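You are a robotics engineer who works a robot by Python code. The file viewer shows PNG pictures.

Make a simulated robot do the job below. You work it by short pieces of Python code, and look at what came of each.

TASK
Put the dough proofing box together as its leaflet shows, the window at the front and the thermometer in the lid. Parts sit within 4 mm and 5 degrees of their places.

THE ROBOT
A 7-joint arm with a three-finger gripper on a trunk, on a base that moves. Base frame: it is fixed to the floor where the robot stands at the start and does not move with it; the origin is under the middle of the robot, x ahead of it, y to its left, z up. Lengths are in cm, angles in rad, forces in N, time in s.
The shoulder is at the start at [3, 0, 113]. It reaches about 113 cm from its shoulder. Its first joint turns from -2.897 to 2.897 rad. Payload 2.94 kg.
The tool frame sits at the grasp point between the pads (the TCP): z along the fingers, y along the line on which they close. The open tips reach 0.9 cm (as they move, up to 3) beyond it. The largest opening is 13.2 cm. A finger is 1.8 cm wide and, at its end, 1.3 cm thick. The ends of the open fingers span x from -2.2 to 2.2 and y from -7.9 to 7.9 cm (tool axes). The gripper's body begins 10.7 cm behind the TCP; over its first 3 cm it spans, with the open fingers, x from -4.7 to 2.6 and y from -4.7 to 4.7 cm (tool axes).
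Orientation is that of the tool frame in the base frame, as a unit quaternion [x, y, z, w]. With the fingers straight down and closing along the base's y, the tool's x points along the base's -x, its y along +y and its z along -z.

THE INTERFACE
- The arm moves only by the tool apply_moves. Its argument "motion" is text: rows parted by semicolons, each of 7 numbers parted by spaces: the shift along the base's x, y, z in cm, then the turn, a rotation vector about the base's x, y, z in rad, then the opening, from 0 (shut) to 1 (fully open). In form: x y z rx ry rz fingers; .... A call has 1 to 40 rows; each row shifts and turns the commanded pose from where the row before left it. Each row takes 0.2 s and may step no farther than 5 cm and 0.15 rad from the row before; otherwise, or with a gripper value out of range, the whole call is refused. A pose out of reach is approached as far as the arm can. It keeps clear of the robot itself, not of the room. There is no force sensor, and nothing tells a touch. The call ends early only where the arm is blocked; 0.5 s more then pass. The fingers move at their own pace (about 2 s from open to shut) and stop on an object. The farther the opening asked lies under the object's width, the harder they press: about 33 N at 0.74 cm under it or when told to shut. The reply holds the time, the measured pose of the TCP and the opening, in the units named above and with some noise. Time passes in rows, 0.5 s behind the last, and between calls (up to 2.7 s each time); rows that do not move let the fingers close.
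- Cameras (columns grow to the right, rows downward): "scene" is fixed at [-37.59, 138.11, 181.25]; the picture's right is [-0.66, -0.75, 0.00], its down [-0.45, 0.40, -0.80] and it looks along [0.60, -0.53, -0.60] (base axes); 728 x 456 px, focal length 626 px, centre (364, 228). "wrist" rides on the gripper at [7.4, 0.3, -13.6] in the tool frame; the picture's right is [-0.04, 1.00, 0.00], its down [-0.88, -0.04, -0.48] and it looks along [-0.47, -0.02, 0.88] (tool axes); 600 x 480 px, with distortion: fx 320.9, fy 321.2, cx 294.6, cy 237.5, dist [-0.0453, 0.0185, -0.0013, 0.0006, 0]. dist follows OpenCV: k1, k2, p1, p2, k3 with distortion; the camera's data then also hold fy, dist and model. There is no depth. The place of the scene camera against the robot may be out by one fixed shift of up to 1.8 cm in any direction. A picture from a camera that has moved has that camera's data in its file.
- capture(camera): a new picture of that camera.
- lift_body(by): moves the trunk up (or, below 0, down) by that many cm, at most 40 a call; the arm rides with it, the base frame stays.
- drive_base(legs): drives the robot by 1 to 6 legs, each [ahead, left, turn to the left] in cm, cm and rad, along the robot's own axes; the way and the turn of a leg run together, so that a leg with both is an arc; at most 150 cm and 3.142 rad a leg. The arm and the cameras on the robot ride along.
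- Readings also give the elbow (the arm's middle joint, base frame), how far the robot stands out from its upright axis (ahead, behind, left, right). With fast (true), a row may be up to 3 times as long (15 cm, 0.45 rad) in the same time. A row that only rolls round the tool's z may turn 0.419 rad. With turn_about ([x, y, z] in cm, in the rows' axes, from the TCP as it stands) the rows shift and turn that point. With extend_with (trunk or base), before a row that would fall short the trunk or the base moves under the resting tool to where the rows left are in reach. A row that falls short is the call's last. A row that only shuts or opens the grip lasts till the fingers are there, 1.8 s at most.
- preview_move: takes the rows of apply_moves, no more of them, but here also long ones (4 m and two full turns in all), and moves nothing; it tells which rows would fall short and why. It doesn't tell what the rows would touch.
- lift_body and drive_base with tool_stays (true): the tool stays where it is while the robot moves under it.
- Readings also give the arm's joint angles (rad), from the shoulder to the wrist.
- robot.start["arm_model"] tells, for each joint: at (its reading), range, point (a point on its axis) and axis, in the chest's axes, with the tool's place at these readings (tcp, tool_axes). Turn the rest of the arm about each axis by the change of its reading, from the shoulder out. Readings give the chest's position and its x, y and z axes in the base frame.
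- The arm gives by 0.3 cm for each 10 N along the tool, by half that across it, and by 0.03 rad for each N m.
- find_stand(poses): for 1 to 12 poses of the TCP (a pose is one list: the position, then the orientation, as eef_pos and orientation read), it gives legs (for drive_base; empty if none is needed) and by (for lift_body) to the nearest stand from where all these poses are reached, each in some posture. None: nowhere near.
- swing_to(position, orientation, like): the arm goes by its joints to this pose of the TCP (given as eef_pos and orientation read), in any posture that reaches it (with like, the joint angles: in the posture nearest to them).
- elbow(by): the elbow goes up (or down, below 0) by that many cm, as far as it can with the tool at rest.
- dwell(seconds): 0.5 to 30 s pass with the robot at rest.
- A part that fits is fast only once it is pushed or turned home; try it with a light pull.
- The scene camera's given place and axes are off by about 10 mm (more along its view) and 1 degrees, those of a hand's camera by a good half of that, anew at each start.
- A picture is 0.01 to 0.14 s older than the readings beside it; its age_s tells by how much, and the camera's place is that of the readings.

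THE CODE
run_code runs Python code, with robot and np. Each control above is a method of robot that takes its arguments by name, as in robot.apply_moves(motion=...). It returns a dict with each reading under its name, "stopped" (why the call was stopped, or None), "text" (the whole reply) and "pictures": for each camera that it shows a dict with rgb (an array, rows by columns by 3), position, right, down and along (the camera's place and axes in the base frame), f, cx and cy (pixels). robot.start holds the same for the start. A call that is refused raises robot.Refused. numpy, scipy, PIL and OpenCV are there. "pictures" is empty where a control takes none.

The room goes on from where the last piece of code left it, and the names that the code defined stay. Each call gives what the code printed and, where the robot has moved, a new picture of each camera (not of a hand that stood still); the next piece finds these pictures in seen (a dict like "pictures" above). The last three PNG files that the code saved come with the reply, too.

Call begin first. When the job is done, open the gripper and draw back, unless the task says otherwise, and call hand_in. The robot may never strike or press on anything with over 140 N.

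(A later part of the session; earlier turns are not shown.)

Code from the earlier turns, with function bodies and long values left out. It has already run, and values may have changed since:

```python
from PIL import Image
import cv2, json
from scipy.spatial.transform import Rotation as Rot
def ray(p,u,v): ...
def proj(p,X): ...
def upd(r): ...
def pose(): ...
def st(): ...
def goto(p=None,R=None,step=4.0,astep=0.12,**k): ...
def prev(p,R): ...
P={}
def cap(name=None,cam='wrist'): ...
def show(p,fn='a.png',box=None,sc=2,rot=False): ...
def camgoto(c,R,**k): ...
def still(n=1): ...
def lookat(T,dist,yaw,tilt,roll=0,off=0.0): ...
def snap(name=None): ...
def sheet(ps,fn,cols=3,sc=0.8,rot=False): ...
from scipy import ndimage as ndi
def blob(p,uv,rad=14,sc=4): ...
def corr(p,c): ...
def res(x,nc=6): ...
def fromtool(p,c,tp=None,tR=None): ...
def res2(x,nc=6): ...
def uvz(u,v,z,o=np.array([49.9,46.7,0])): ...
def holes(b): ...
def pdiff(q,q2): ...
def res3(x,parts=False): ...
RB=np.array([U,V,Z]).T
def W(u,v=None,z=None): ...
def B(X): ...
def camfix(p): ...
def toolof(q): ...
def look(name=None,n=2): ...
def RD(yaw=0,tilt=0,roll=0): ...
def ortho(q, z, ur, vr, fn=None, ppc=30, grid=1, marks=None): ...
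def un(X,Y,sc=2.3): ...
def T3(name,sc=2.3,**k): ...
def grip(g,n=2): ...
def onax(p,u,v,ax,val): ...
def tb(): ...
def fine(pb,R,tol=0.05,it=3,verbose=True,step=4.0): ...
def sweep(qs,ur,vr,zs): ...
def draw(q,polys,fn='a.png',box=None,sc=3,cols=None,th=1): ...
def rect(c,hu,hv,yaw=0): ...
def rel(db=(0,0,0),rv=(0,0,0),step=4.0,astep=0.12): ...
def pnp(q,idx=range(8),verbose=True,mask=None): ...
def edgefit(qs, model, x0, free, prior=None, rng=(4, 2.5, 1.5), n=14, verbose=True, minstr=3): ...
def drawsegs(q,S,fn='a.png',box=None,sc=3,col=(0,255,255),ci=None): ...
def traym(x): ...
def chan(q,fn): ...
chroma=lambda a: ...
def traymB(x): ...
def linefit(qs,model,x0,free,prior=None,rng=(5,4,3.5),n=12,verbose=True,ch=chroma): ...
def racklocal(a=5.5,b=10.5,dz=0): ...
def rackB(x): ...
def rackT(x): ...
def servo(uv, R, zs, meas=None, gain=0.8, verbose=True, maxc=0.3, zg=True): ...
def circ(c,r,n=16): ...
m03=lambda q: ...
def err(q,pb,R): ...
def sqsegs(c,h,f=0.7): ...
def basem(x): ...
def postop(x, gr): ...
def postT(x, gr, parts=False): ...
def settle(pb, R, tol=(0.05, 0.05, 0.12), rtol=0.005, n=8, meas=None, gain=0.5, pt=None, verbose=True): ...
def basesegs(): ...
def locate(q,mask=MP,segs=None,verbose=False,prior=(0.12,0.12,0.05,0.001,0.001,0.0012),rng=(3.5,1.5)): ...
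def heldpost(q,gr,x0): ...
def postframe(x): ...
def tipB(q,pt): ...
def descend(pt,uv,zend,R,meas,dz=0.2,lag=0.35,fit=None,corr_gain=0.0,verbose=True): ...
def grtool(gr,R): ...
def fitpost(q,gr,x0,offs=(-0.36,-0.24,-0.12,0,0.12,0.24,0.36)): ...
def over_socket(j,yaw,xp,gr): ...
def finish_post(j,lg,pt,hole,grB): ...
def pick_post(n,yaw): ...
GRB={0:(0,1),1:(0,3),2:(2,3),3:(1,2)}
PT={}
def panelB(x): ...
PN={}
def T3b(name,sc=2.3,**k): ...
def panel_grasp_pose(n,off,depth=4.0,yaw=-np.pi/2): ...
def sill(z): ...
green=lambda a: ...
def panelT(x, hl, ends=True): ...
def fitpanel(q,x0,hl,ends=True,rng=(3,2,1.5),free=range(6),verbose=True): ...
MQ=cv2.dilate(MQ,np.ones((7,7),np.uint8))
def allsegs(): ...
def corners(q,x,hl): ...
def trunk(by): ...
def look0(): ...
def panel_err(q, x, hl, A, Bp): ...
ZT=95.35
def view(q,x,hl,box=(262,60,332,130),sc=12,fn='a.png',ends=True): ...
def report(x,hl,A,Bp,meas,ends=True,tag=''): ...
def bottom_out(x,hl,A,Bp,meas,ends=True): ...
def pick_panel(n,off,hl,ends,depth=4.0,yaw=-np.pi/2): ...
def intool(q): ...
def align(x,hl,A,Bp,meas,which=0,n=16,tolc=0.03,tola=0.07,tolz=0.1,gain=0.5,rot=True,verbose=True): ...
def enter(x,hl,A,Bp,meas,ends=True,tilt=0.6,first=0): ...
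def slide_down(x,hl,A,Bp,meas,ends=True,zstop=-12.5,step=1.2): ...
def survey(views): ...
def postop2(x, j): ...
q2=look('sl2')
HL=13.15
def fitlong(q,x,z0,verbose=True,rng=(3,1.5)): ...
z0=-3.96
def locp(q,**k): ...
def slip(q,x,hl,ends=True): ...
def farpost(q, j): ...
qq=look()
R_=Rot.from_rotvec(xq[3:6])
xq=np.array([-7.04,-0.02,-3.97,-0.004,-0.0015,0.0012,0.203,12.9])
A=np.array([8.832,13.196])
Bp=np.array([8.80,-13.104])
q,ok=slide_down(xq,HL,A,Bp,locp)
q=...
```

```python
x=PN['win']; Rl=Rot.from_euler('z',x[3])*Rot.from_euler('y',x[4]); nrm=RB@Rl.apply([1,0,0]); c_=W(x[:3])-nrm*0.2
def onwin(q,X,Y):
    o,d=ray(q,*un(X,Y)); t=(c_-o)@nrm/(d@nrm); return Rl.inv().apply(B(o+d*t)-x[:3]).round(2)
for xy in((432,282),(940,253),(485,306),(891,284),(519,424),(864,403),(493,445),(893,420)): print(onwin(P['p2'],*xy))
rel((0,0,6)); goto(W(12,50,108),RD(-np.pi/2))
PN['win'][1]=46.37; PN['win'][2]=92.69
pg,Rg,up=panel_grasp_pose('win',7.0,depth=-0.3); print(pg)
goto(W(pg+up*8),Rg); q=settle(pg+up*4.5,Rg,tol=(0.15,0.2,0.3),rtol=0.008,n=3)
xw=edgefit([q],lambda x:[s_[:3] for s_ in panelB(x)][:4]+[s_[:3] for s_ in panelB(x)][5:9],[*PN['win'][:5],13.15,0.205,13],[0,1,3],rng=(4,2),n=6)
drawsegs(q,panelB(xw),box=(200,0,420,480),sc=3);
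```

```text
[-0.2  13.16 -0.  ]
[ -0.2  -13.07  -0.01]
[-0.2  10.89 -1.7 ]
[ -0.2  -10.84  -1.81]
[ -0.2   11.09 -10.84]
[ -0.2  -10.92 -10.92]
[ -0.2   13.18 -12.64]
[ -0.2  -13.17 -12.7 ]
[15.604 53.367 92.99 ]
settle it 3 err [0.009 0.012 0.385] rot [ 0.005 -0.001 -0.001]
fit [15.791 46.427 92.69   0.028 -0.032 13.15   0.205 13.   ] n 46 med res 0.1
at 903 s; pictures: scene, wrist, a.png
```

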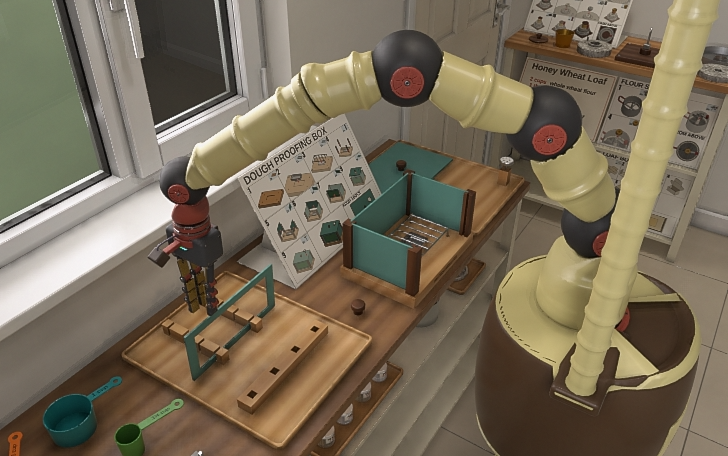

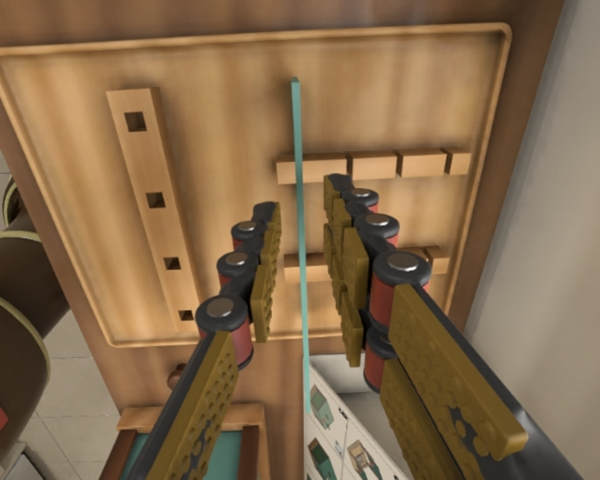

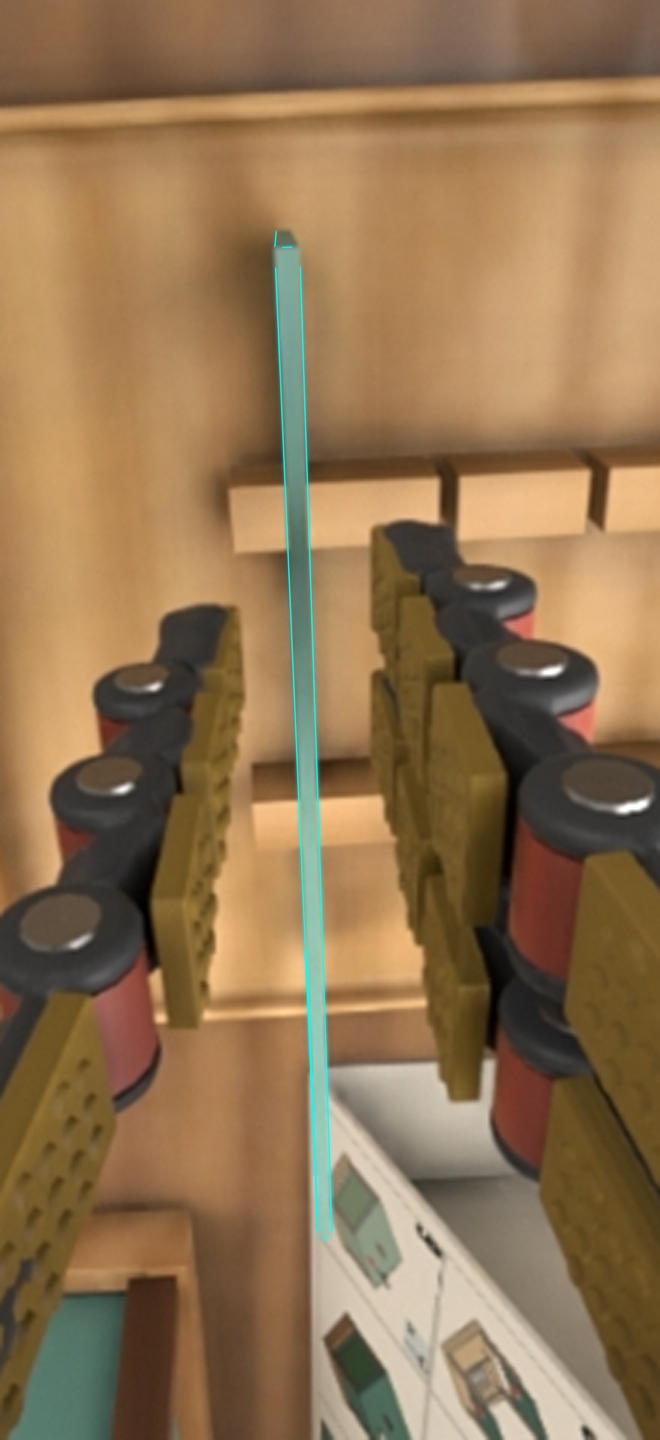

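```python
PN['win'][:2]=[15.8,46.41]
pg,Rg,up=panel_grasp_pose('win',7.2,depth=-0.5)
grip(1.8/13.2); goto(W(pg),Rg,step=1.0); q=settle(pg,Rg,tol=(0.08,0.15,0.12),rtol=0.006)
tp,tR=toolof(q); c0=tR.inv().apply(W(PN['win'][:3])-tp); print(c0)
xq=fitpanel(q,[*c0,*(tR.inv()*Rg).as_rotvec(),0.203,12.9],HL,rng=(5,3,1.5),free=[0,1,3,4,5])
assert abs(xq[1])<0.2
z0=c0[2]+c0[0]*xq[4]
print(grip(0.8/13.2,2),grip(0,3)); q=look(); xq[1]=0; xq=fitlong(q,xq,z0,rng=(5,3,1.5))
rel(up*1,step=0.3); q=look(); xq=fitlong(q,xq,z0,rng=(4,2,1.5))
for i in range(2):
    upd(robot.dwell(seconds=4)); q=look(); xq=fitlong(q,xq,z0)
fitlong(chan(q,green),xq,z0)
drawsegs(intool(q),panelT(xq,HL),box=(200,0,420,490),sc=3);
```

```text
settle it 1 err [0.062 0.041 0.065] rot [ 0.003  0.001 -0.001]
[-7.241 -0.055  0.545]
fit [-7.256 -0.026  0.545  0.001 -0.003 -0.     0.203 12.9  ] n 117 med res 0.17
0.79 0.38
t 910.3 panel in hand [-7.215  0.005  0.523  0.004 -0.006  0.001] y at pads 0.002
t 911.9 panel in hand [-7.219  0.002  0.514  0.001 -0.007  0.001] y at pads 0.006
t 916.4 panel in hand [-7.219  0.     0.515  0.    -0.007  0.001] y at pads 0.006
t 920.9 panel in hand [-7.22  -0.     0.517  0.    -0.007  0.001] y at pads 0.006
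t 920.9 panel in hand [-7.178 -0.006  0.478  0.004 -0.012  0.001] y at pads -0.002
at 921 s; pictures: scene, wrist, a.png
```

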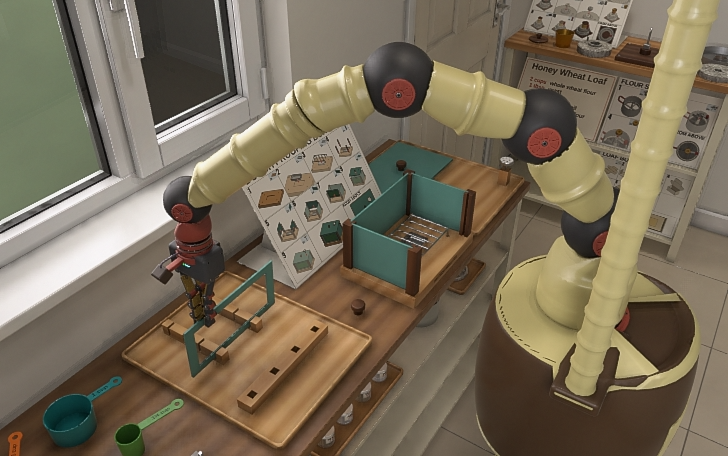

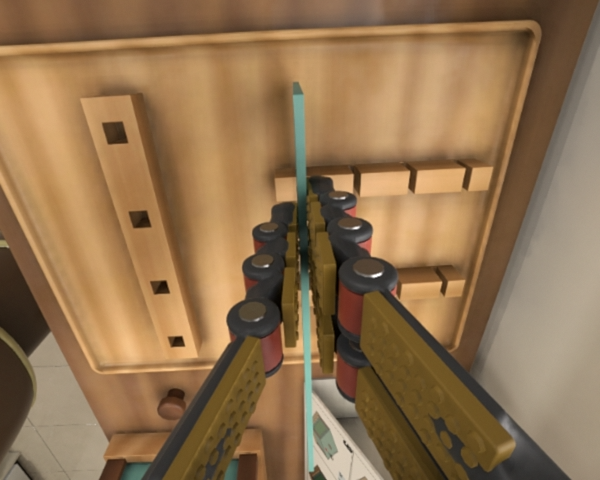

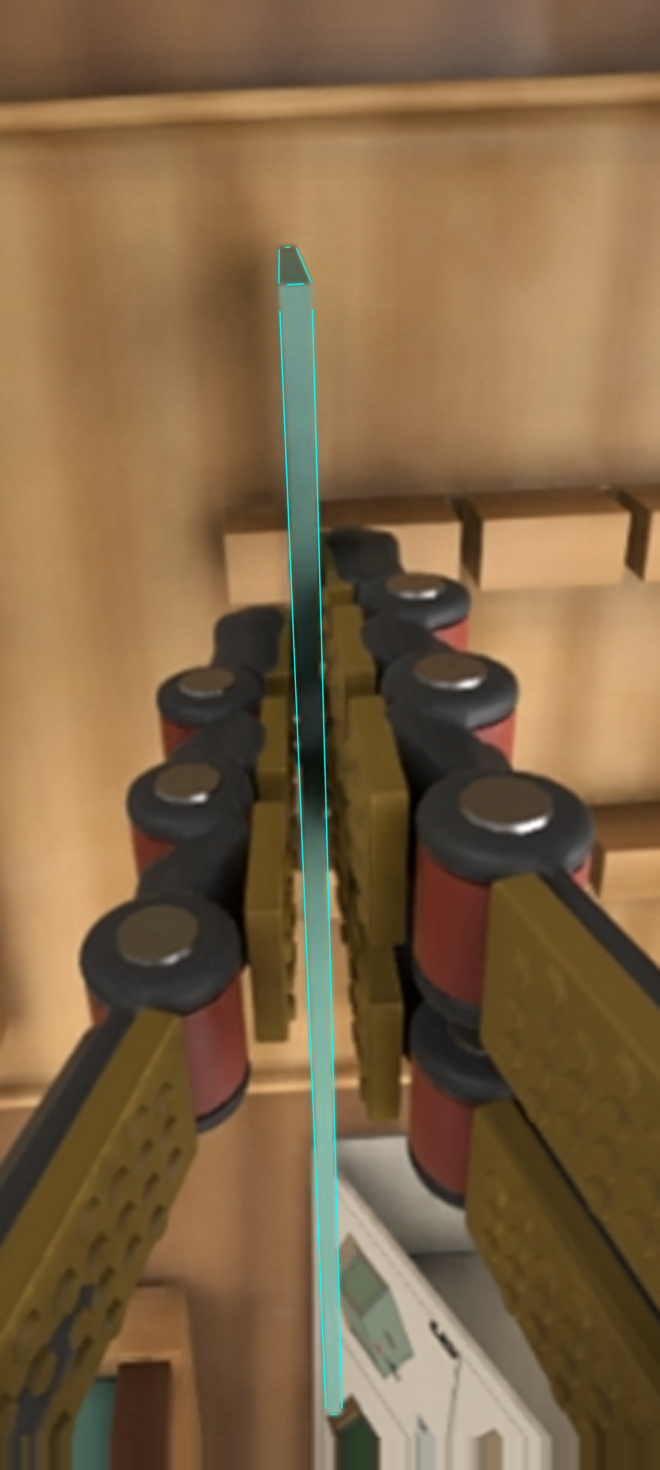

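```python
rel(up*4,step=0.8); rel((-2,0,6),step=1.5); goto(W(5,52,113),RD(-np.pi/2),step=2.5); goto(W(-7,35,113),RD(-np.pi/2),step=2.5); goto(W(-8.8,13,112.5),RD(-np.pi/2),step=2.5)
q=look(); xs=[]
for nm,qq in dict(rgb=q,green=chan(q,green),gr=chan(q,lambda a:2*(a[...,1]-a[...,0]))).items():
    x=fitpanel(qq,xq,HL,rng=(3,1.5),verbose=False); R_=Rot.from_rotvec(x[3:6]); xs.append(x)
    print(nm,x[:6],'corners',(x[:3]+R_.apply([[HL,0,12.9],[-HL,0,12.9]])).ravel())
drawsegs(intool(q),panelT(xs[0],HL),'b.png',box=(270,65,330,125),sc=12)
def slip(q,x,hl,ends=True):
    m=lambda y:panelT(y,hl,ends)[:18]
    y=edgefit([intool(q)],m,x,[0,1,4,5],prior=[0.3,0.3,0.02,0.02],rng=(3,1.5),n=5,verbose=False,minstr=4)
    return (y-x)[[0,1,4,5]]
goto(W(-8.8,7.25,111),RD(-np.pi/2),step=2)
q=locp(look(),verbose=True); print(farpost(q,0),corners(q,xs[0],HL))
view(q,xs[0],HL,box=(0,0,600,480),sc=2.4);
```

```text
rgb [-7.201  0.002  0.536 -0.003 -0.006  0.001] corners [  5.876   0.051  13.509 -20.424   0.017  13.361]
green [-7.153 -0.01   0.486 -0.001 -0.009  0.002] corners [  5.882   0.017  13.502 -20.416  -0.023  13.269]
gr [-7.181 -0.007  0.517 -0.    -0.007  0.002] corners [  5.872   0.016  13.515 -20.427  -0.026  13.318]
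fit [ 0.047 -0.077  0.073  0.001  0.    -0.002] n 251 med res 0.25
-0.06692990324355053 [[ -8.82   13.112  97.378]
 [ -8.815 -13.188  97.509]
 [ -8.854   0.027 110.343]]
at 933 s; pictures: scene, wrist, b.png, a.png
```

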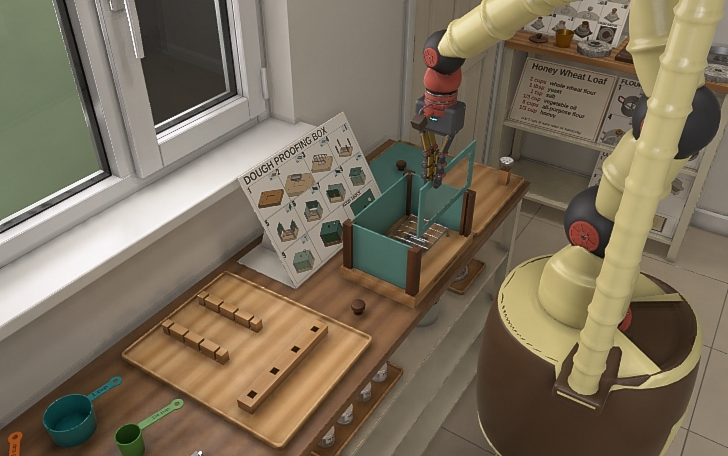

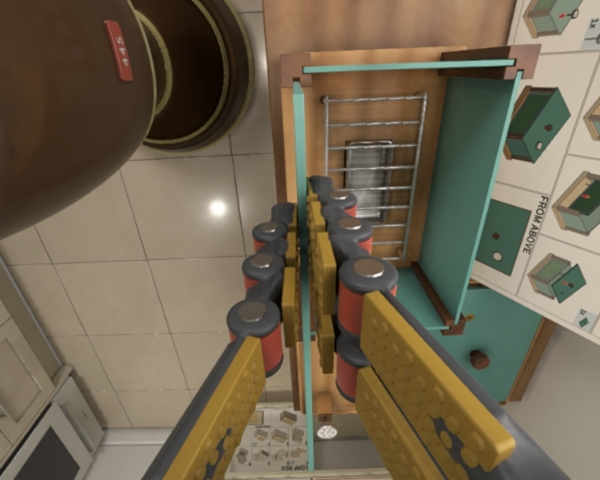

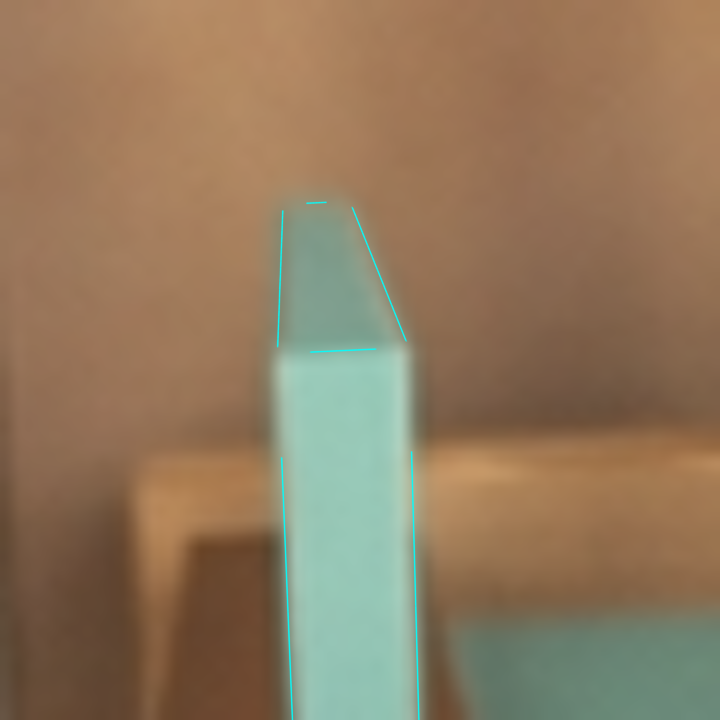

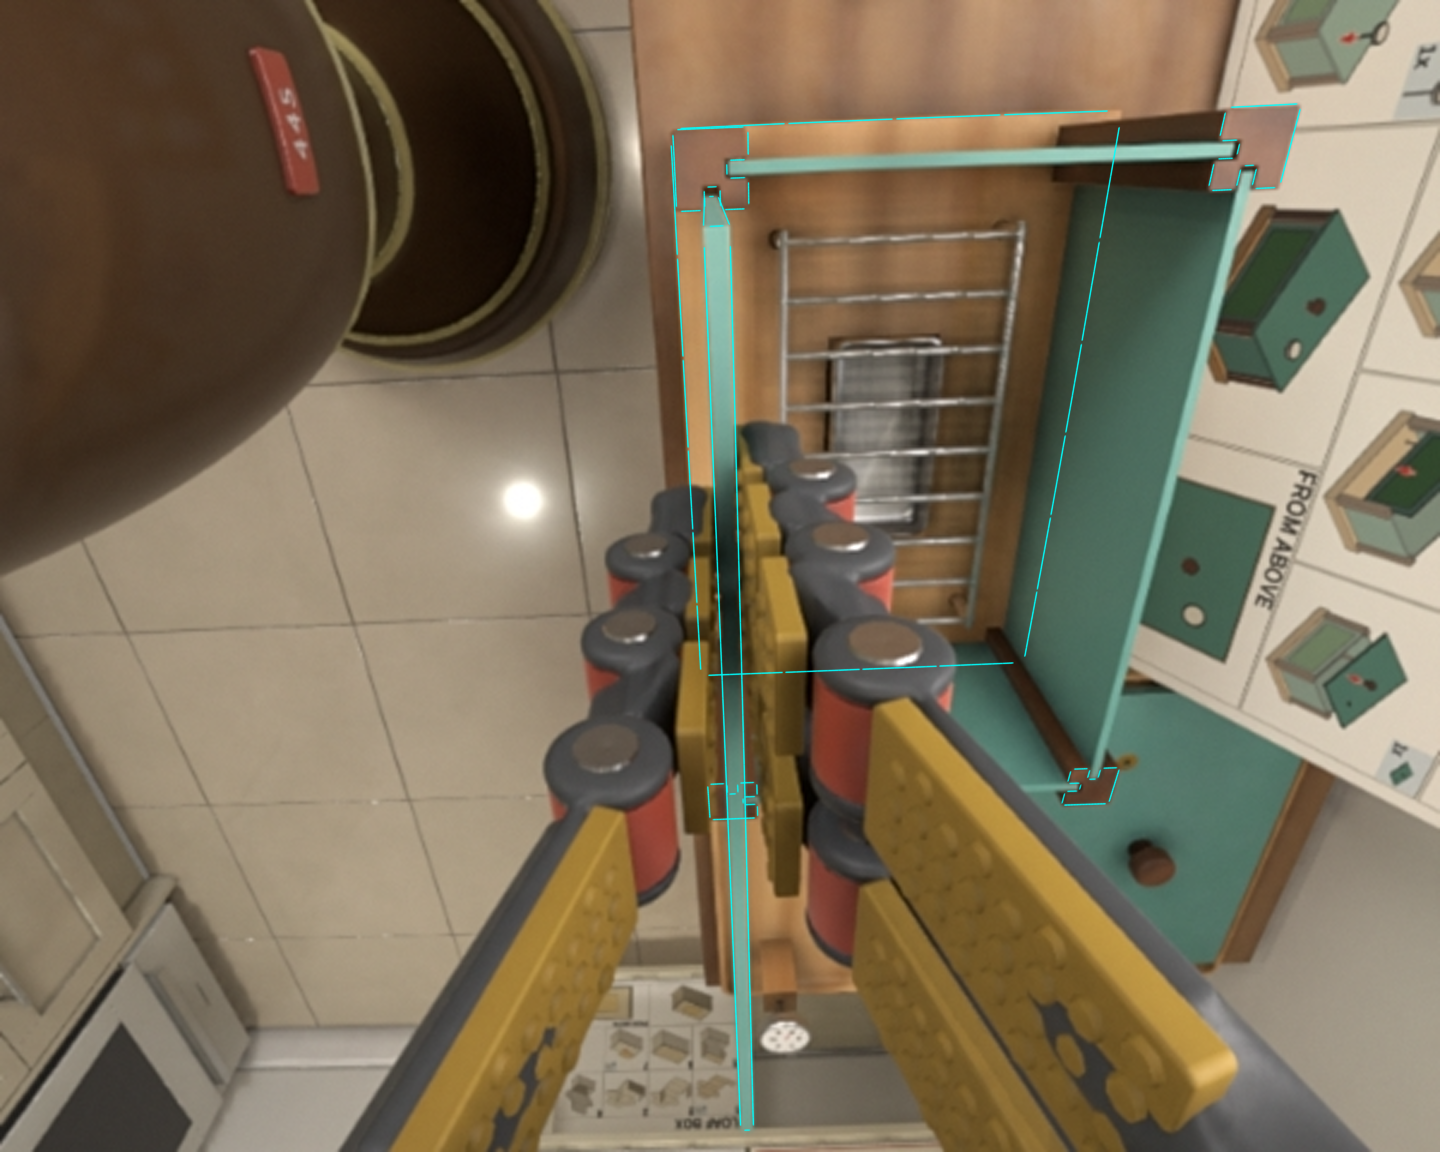

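```python
xq=np.mean(xs,0)
raw=[]
for pb in((-4,7.2,111.5),(0,7,111.5),(0,0,112),(-4.5,-2,111.5),(-13,0,111.5),(-13,7,111.5)):
    goto(W(pb),RD(-np.pi/2),step=2); raw.append(look())
def basevis(): return basesegs()[:6]+basesegs()[16:20]
def postsegs(): return allsegs()[20:]
PT1={j:PT[j].copy() for j in PT}
for it in range(3):
    QV=[dict(locate(r_,mask=MQ,segs=basevis()+postsegs(),rng=(2.5,1.2)),mask=MQ) for r_ in raw]
    for j in range(4): PT[j]=edgefit(QV,lambda x:postop2(x,j),PT[j],[0,1],rng=(1.5,1.0),n=5,verbose=False)
    print([np.round((PT[j]-PT1[j])[:2],3) for j in range(4)])
for k in QV: print(k['dx'])
goto(W(-8.8,7.25,110.5),RD(-np.pi/2),step=2)
def locp(q,**k): return locate(q,mask=MQ,segs=basevis()+postsegs(),rng=(3,1.2),**k)
q=locp(look(),verbose=True); print(farpost(q,0),corners(q,xq,HL))
view(q,xq,HL,box=(275,305,335,365),sc=14); view(q,xq,HL,box=(268,40,328,100),sc=14,fn='b.png');
```

```text
[array([0.006, 0.003]), array([-0.009,  0.002]), array([ 0.012, -0.014]), array([0.015, 0.001])]
[array([0.002, 0.006]), array([-0.014, -0.001]), array([ 0.021, -0.023]), array([0.022, 0.002])]
[array([-0.002,  0.007]), array([-0.017, -0.004]), array([ 0.027, -0.029]), array([0.027, 0.003])]
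[ 0.022 -0.046  0.002  0.002  0.    -0.   ]
[ 0.055 -0.025 -0.025  0.     0.     0.   ]
[-0.015 -0.064  0.006 -0.     0.     0.   ]
[ 0.03  -0.058  0.018 -0.    -0.    -0.   ]
[ 0.004 -0.031  0.001 -0.     0.    -0.001]
[-0.035 -0.084  0.019  0.001  0.    -0.002]
fit [ 0.021 -0.035 -0.02   0.     0.001 -0.002] n 219 med res 0.22
0.06243658949869953 [[ -8.845  13.324  96.973]
 [ -8.664 -12.975  97.179]
 [ -8.778   0.276 109.976]]
at 946 s; pictures: scene, wrist, a.png, b.png
```

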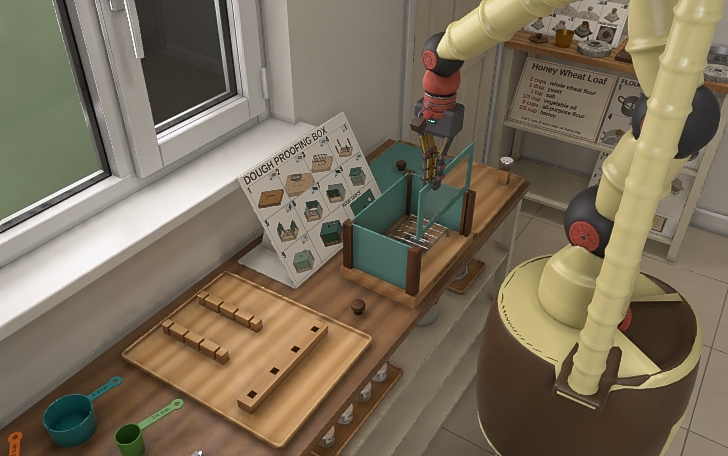

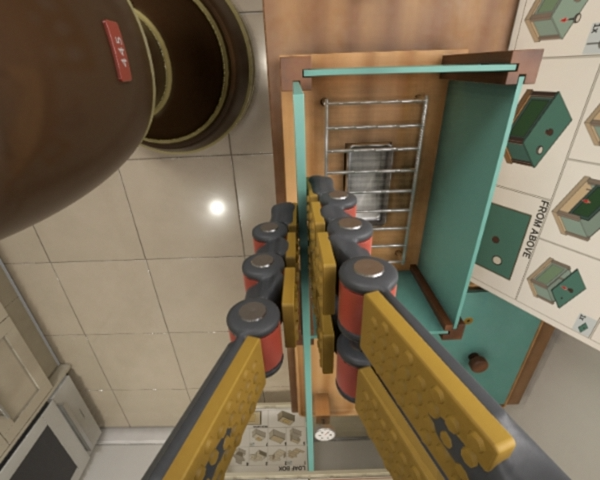

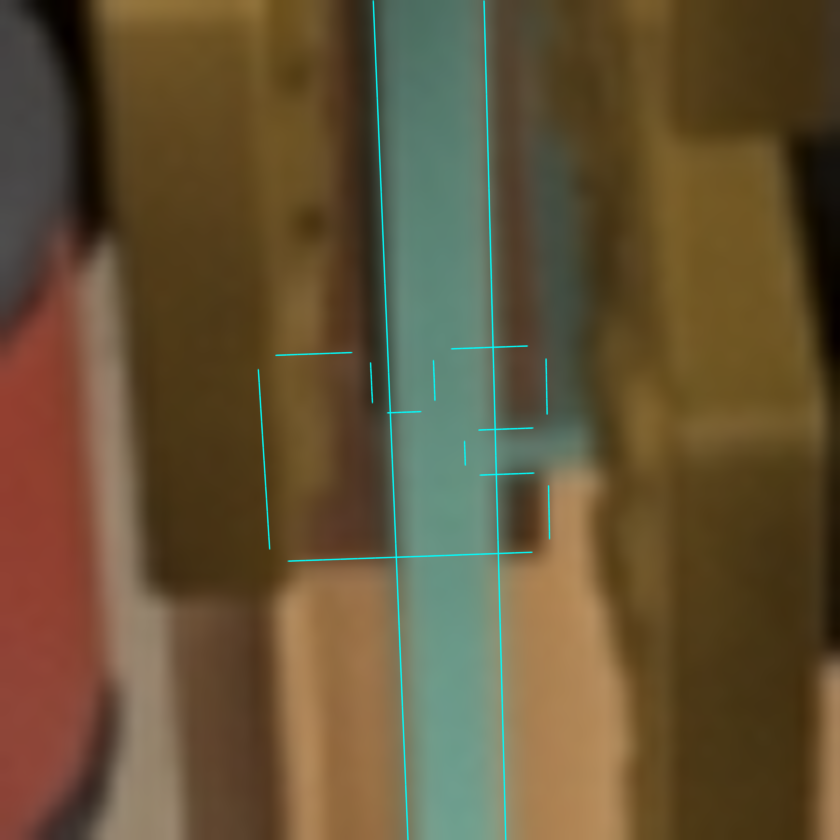

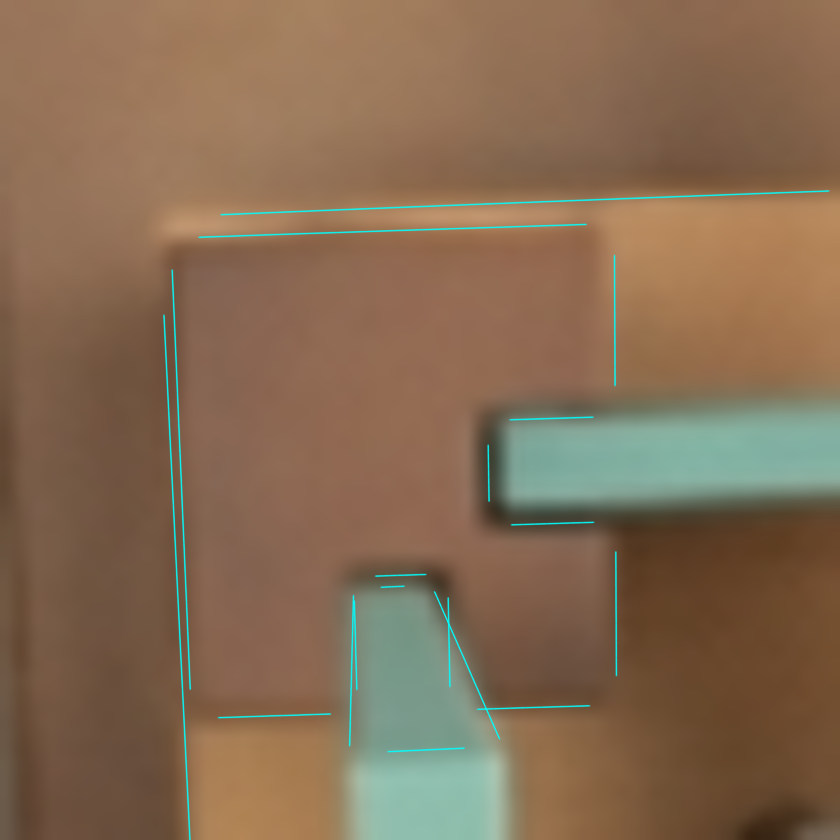

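```python
def postouter(x,j):
    S=postop([*x[:4],1.18,0.28,0.695],GRB[j]); out=[];i=0
    for k in range(4):
        if k in GRB[j]: out+=S[i:i+2]; i+=5
        else: out+=S[i:i+2]; i+=2
    return out
def resid(q):
    for j in (1,2,3):
        x=edgefit([dict(q,mask=MQ)],lambda x:postouter(x,j),PT[j],[0,1],rng=(1.5,1.0),n=6,verbose=False); print('  post',j,(x-PT[j])[:2],len(edgefit.last[0]))
resid(q)
for k in QV[:2]+QV[-1:]: print('view');resid(k)
def locp(q,**k):
    S=postouter(PT[1],1)*2+postouter(PT[2],2)+postouter(PT[3],3)*2+postouter(PT[0],0)
    q=locate(q,mask=MQ,segs=basevis()+postsegs(),rng=(3,1.2))
    return locate(q,mask=MQ,segs=S,rng=(1.3,1.0),prior=(0.1,0.1,0.04,0.0008,0.0008,0.001),**k)
q2=locp(look(),verbose=True); resid(q2); print(corners(q2,xq,HL))
view(q2,xq,HL,box=(268,40,328,100),sc=14,fn='b.png');
```

```text
post 1 [0.014 0.006] 31
  post 2 [-0.012 -0.006] 48
  post 3 [ 0.004 -0.016] 44
view
  post 1 [-0.001  0.005] 46
  post 2 [-0.001 -0.005] 45
Traceback (most recent call last):
  File "code88", line 12, in <module>
    for k in QV[:2]+QV[-1:]: print('view');resid(k)
                                           ~~~~~^^^
  File "code88", line 10, in resid
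    x=edgefit([dict(q,mask=MQ)],lambda x:postouter(x,j),PT[j],[0,1],rng=(1.5,1.0),n=6,verbose=False); print('  post',j,(x-PT[j])[:2],len(edgefit.last[0]))
  File "code23", line 53, in edgefit
    ff=least_squares(rs,x[free],loss='soft_l1',f_scale=0.4); x[free]=ff.x
  File "code23", line 47, in rs
    X=A[ks]+(Bq[ks]-A[ks])*ts[:,None]; e=np.zeros(len(ks))
      ~^^^^
IndexError: arrays used as indices must be of integer (or boolean) type
at 946 s; pictures: none, as the robot has not moved
```

```python
def prof(q,v,us,z=95.36):
    uv=proj(q,W(np.c_[us,np.full(len(us),v),np.full(len(us),z)]))
    return np.stack([ndi.map_coordinates(q['rgb'][...,c].astype(float),[uv[:,1],uv[:,0]],order=3) for c in range(3)],1)
def plotprof(q,rows,us,fn,marks):
    im=np.full((260*len(rows),1200,3),255,np.uint8)
    for i,v in enumerate(rows):
        pr=np.mean([prof(q,v+d,us) for d in(-.1,0,.1)],0)
        for m in marks: X=int((m-us[0])/(us[-1]-us[0])*1199); cv2.line(im,(X,260*i),(X,260*i+259),(150,150,150),1)
        for c,col in enumerate([(255,0,0),(0,160,0),(0,0,255)]):
            cv2.polylines(im,[np.c_[np.linspace(0,1199,len(us)),260*i+259-pr[:,c]*1.15].astype(np.int32)],False,col,1,cv2.LINE_AA)
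    Image.fromarray(im).save(fn)
u1=PT[1][0]; print(PT[1])
plotprof(q,[14.6,13.25,12.85],np.linspace(u1-1.8,u1+1.8,300),'a.png',[u1-1.2,u1-0.28,u1+0.28,u1+1.2])
```

```text
[-8.783 13.813 95.364 -0.006  1.185  0.257  0.686]
at 946 s; pictures: a.png
```

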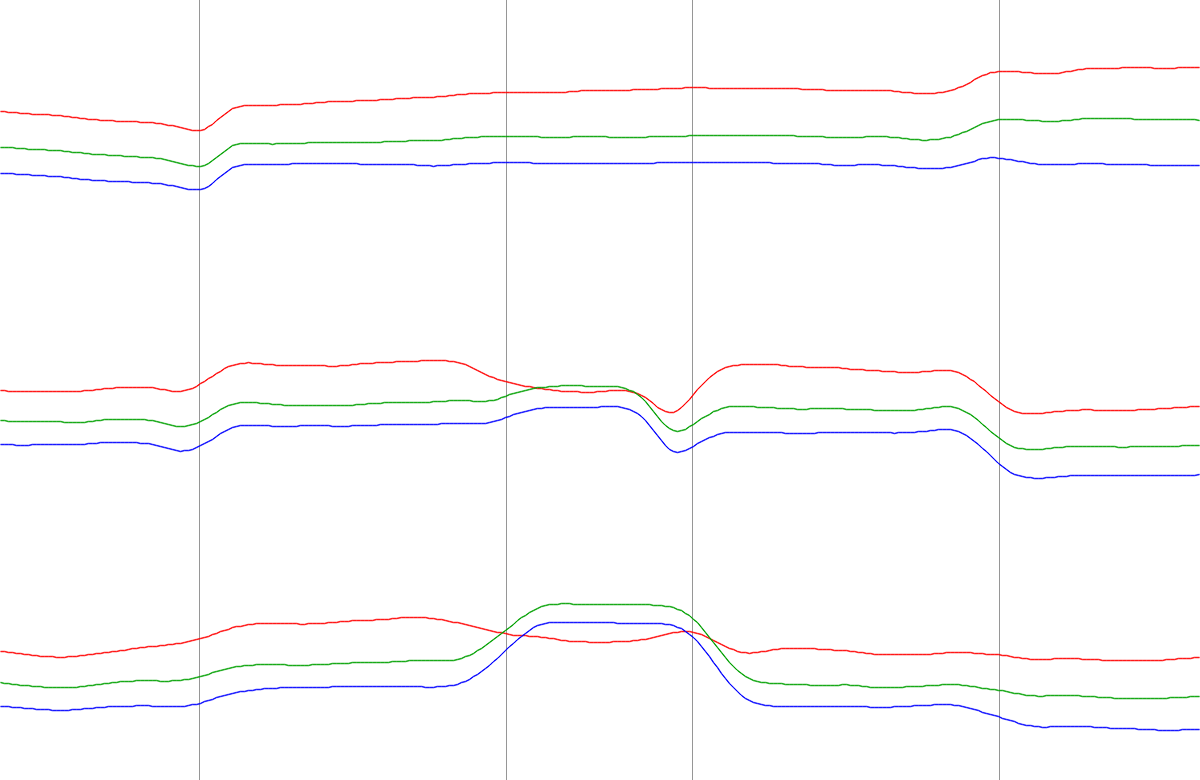

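```python
def locp(q,**k): return locate(q,mask=MQ,segs=basevis()+postsegs(),rng=(3,1.2),**k)
vc=(PT[1][1]+PT[0][1])/2
A=np.array([PT[1][0]-0.005,vc+HL]); Bp=np.array([PT[0][0]-0.007,vc-HL]); print(A,Bp)
q,ok=enter(xq,HL,A,Bp,locp,tilt=0.7); print(ok); view(q,xq,HL,box=(262,40,332,110));
```

```text
[-8.788 13.185] [ -8.815 -13.115]
align 2 near [ 0.093 -0.006  0.081] far [ 0.086 -0.038 -0.004] lean -0.0018
slip [-0.024  0.009 -0.    -0.   ]
align 4 near [-0.047 -0.025 -0.027] far [-0.054 -0.068 -0.091] lean -0.0006
1st near [-0.041  0.022 -0.159] far [-0.049 -0.015  0.478] lean -0.0019 slip x,y,pitch,yaw [-0.035  0.01  -0.014 -0.   ]
first corner blocked?
False
at 955 s; pictures: scene, wrist, a.png
```

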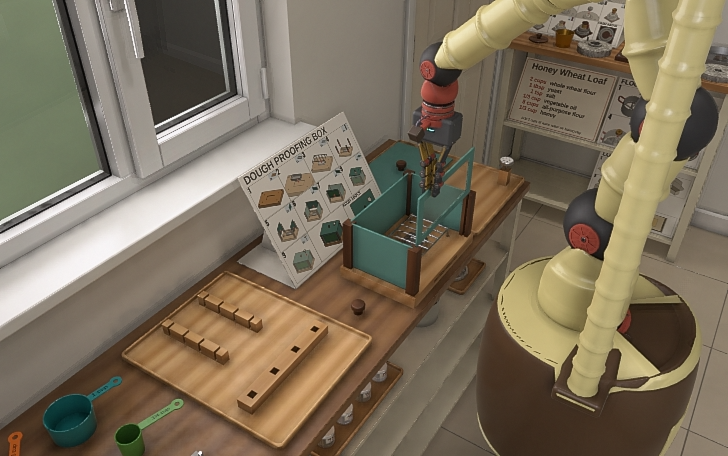

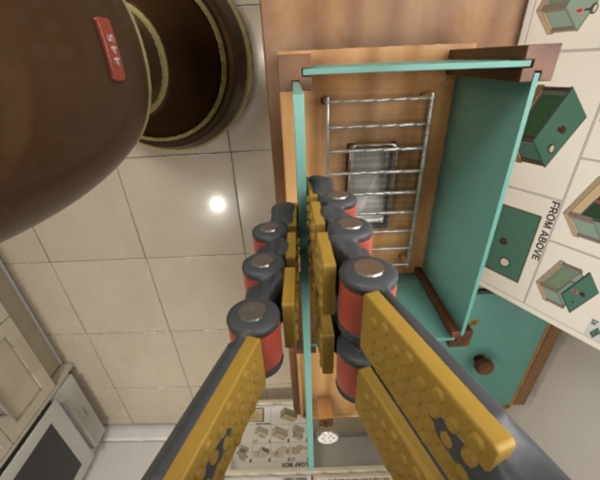

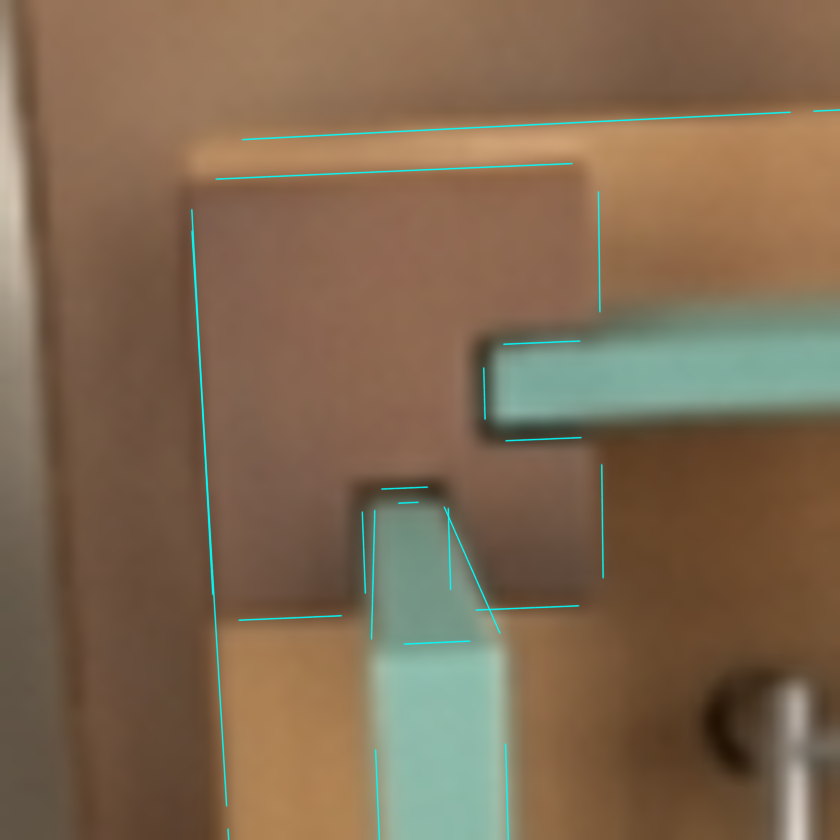

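```python
def slip(q,x,hl,ends=True):
    m=lambda y:panelT(y,hl,ends)[:18]
    y=edgefit([chan(intool(q),green)],m,x,[0,1,4,5],prior=[0.3,0.3,0.02,0.02],rng=(4,2),n=5,verbose=False,minstr=4)
    return (y-x)[[0,1,4,5]]-SL0
SL0=np.zeros(4); SL0=np.mean([slip(r_,xq,HL) for r_ in raw],0); print(SL0,[slip(r_,xq,HL)[2].round(4) for r_ in raw], slip(q,xq,HL))
a_=view(q,xq,HL,box=(290,445,330,480),sc=14,fn=None); b_=view(raw[0],xq,HL,box=(290,445,330,480),sc=14,fn=None); sheet([a_,b_],'b.png',2,1)
rel((-0.05,0,0)); still(2); q,s_,e0,e1=report(xq,HL,A,Bp,locp); view(q,xq,HL,box=(262,40,332,110));
```

```text
[0.035 0.003 0.    0.   ] [np.float64(-0.0006), np.float64(0.0008), np.float64(-0.0), np.float64(0.0011), np.float64(-0.0024), np.float64(0.0012)] [-0.013  0.004  0.001 -0.   ]
 near [ 0.014 -0.045 -0.248] far [ 0.006 -0.083  0.381] lean -0.0013 slip x,y,pitch,yaw [-0.005  0.003  0.001 -0.   ]
at 956 s; pictures: scene, wrist, b.png, a.png
```

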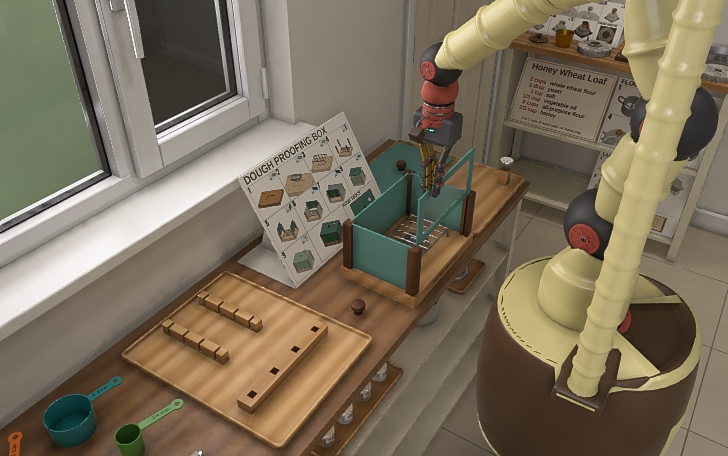

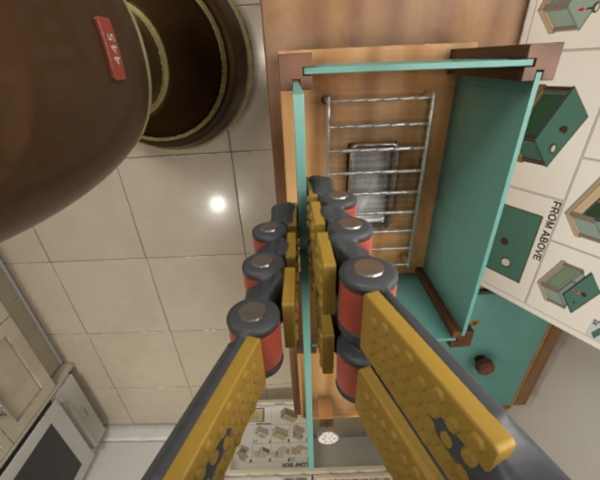

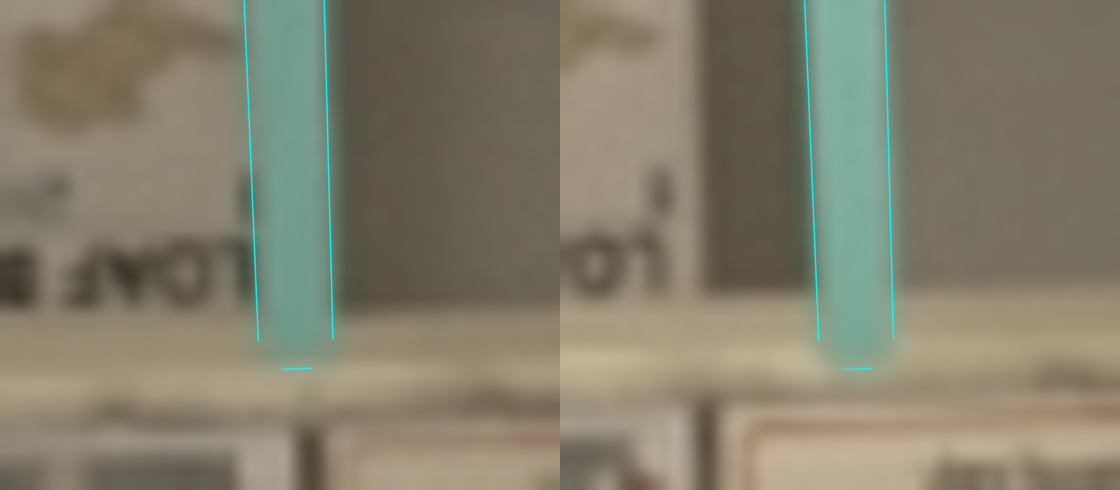

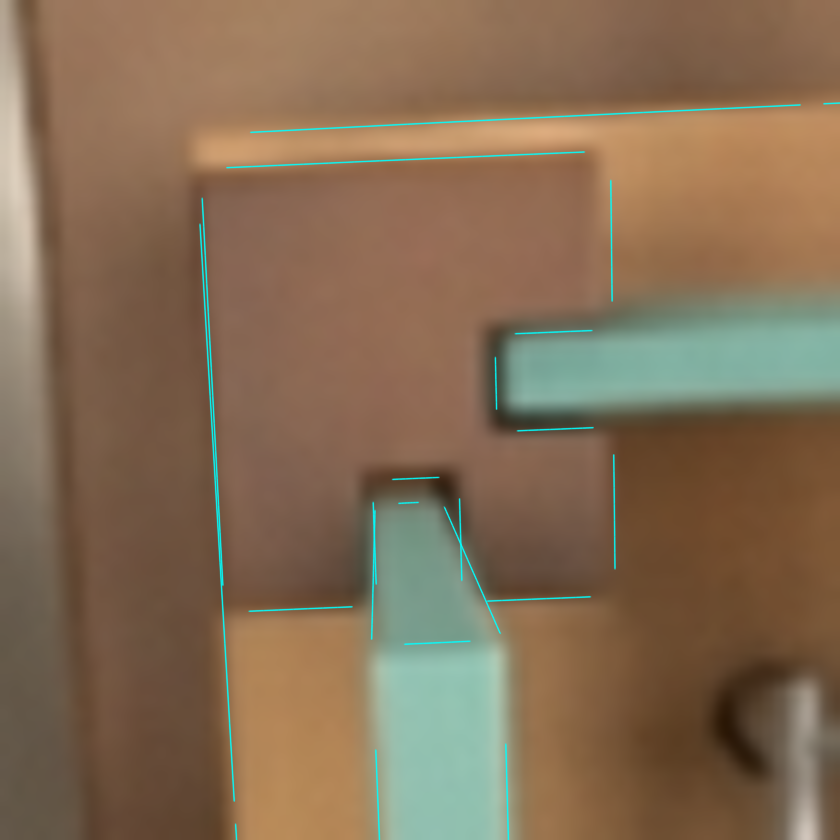

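```python
TT=(np.array([*A,ZT-0.4]),np.array([*Bp,ZT+0.23]))
q,ok=align(xq,HL,*TT,locp,1,n=14,rot=False,tolz=0.1,tolc=0.025)
if ok:
    E=panel_err(q,xq,HL,np.array([*A,ZT]),np.array([*Bp,ZT]))
    trunk(-(E[1][2]+0.27)); q,s_,*E=report(xq,HL,A,Bp,locp,True,'2nd')
    if E[1][2]<-0.15 and abs(s_[2])<0.006:
        trunk(-0.45); q,s_,*E=report(xq,HL,A,Bp,locp,True,'3rd')
view(q,xq,HL,box=(262,40,332,110));
```

```text
align 3 near [0.019 0.063 0.061] far [0.011 0.023 0.075] lean -0.0009
2nd near [ 0.079  0.027 -0.864] far [ 0.072 -0.02  -0.242] lean -0.0021 slip x,y,pitch,yaw [-0.008  0.003  0.001 -0.   ]
3rd near [-0.003  0.042 -1.314] far [-0.011 -0.001 -0.665] lean -0.0009 slip x,y,pitch,yaw [-0.005  0.004  0.    -0.   ]
at 961 s; pictures: scene, wrist, a.png
```

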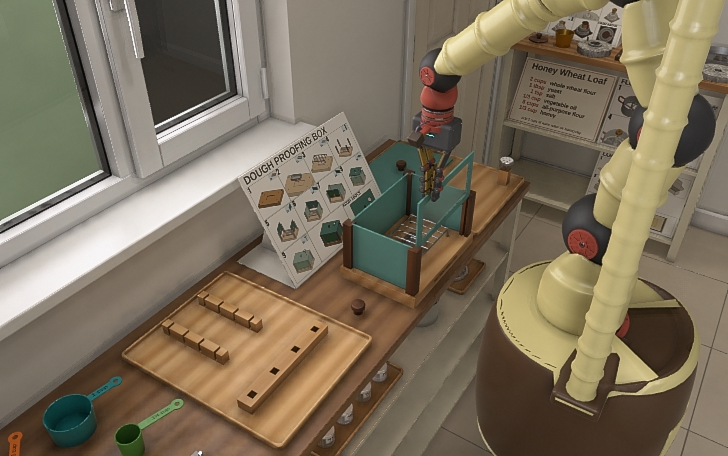

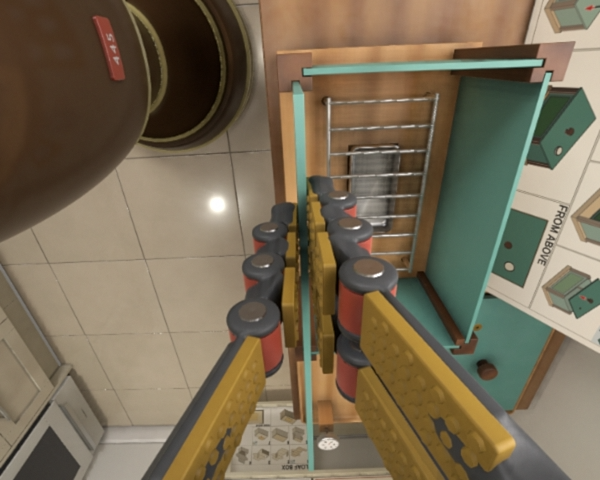

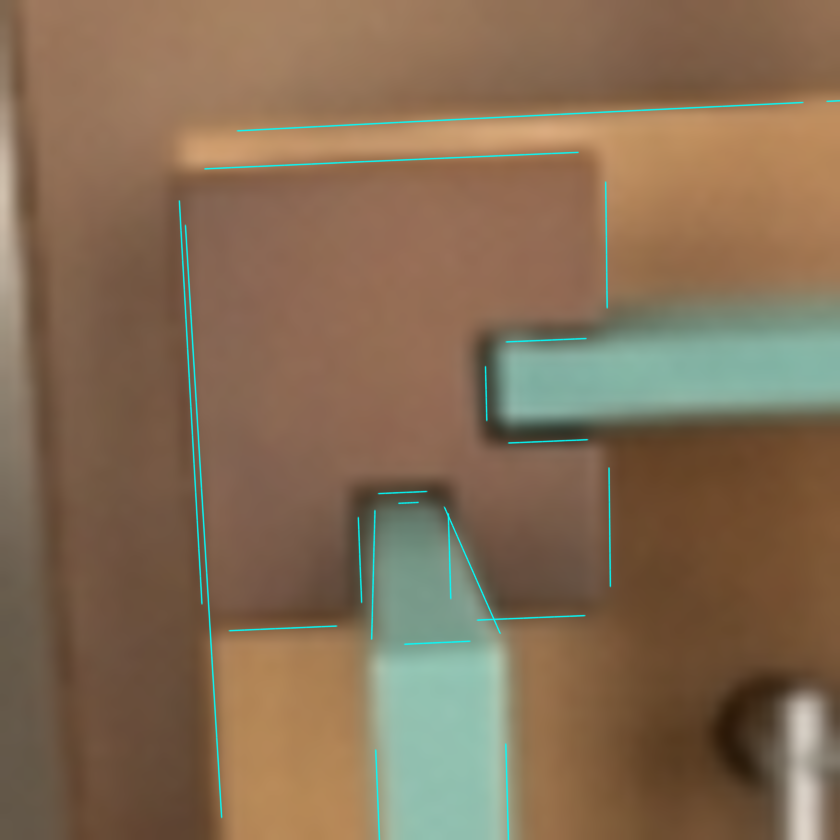

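```python
q,ok=slide_down(xq,HL,A,Bp,locp)
if ok:
    q=bottom_out(xq,HL,A,Bp,locp)
    grip(2.2/13.2,3); q=look('wn'); show(q,'a.png',box=(200,0,420,480),sc=3); rel((0,0,8),step=1.5)
```

```text
cmd -1.53 near [ 0.015 -0.001 -1.644] far [ 0.014 -0.058 -1.494] lean 0.0005 slip [-0.01   0.003 -0.001 -0.   ]
cmd -2.03 near [ 0.025  0.04  -2.159] far [ 0.024 -0.024 -2.003] lean -0.0000 slip [-0.01   0.004 -0.001 -0.   ]
cmd -3.23 near [ 0.106  0.078 -3.327] far [ 0.105  0.011 -3.162] lean 0.0007 slip [-0.005  0.003 -0.002 -0.   ]
cmd -4.43 near [-0.035 -0.044 -4.395] far [-0.035 -0.102 -4.467] lean 0.0053 slip [-0.014  0.005  0.    -0.   ]
cmd -5.63 near [-0.029 -0.034 -5.608] far [-0.029 -0.112 -5.692] lean 0.0053 slip [-0.001  0.004 -0.    -0.   ]
cmd -6.83 near [-0.048  0.028 -6.669] far [-0.048 -0.075 -6.766] lean 0.0061 slip [ 0.004  0.006 -0.    -0.   ]
cmd -8.03 near [ 0.123  0.008 -7.975] far [ 0.122 -0.088 -8.113] lean -0.0034 slip [ 0.002  0.003 -0.001 -0.   ]
cmd -9.23 near [ 0.047  0.122 -9.099] far [ 0.046  0.007 -9.227] lean -0.0023 slip [ 0.256  0.002 -0.011  0.   ]
HALT lag 0.07071808113846956
at 971 s; pictures: scene, wrist
```

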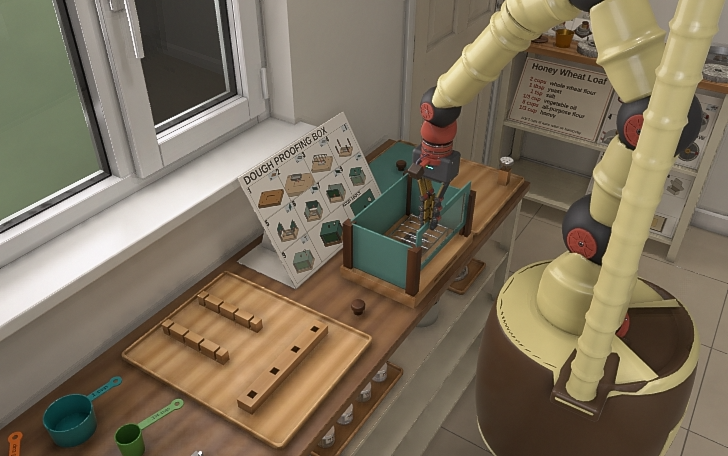

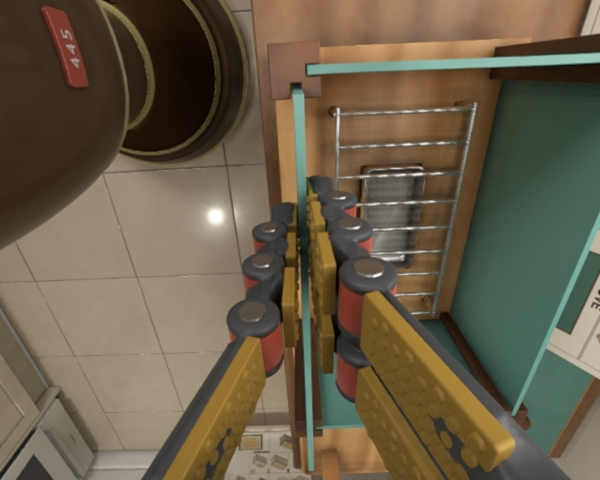

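```python
a_=view(q,xq,HL,box=(270,65,330,125),sc=10,fn=None); b_=view(q,xq,HL,box=(280,420,340,480),sc=10,fn=None); sheet([a_,b_],'b.png',2,1)
```

```text
at 971 s; pictures: b.png
```

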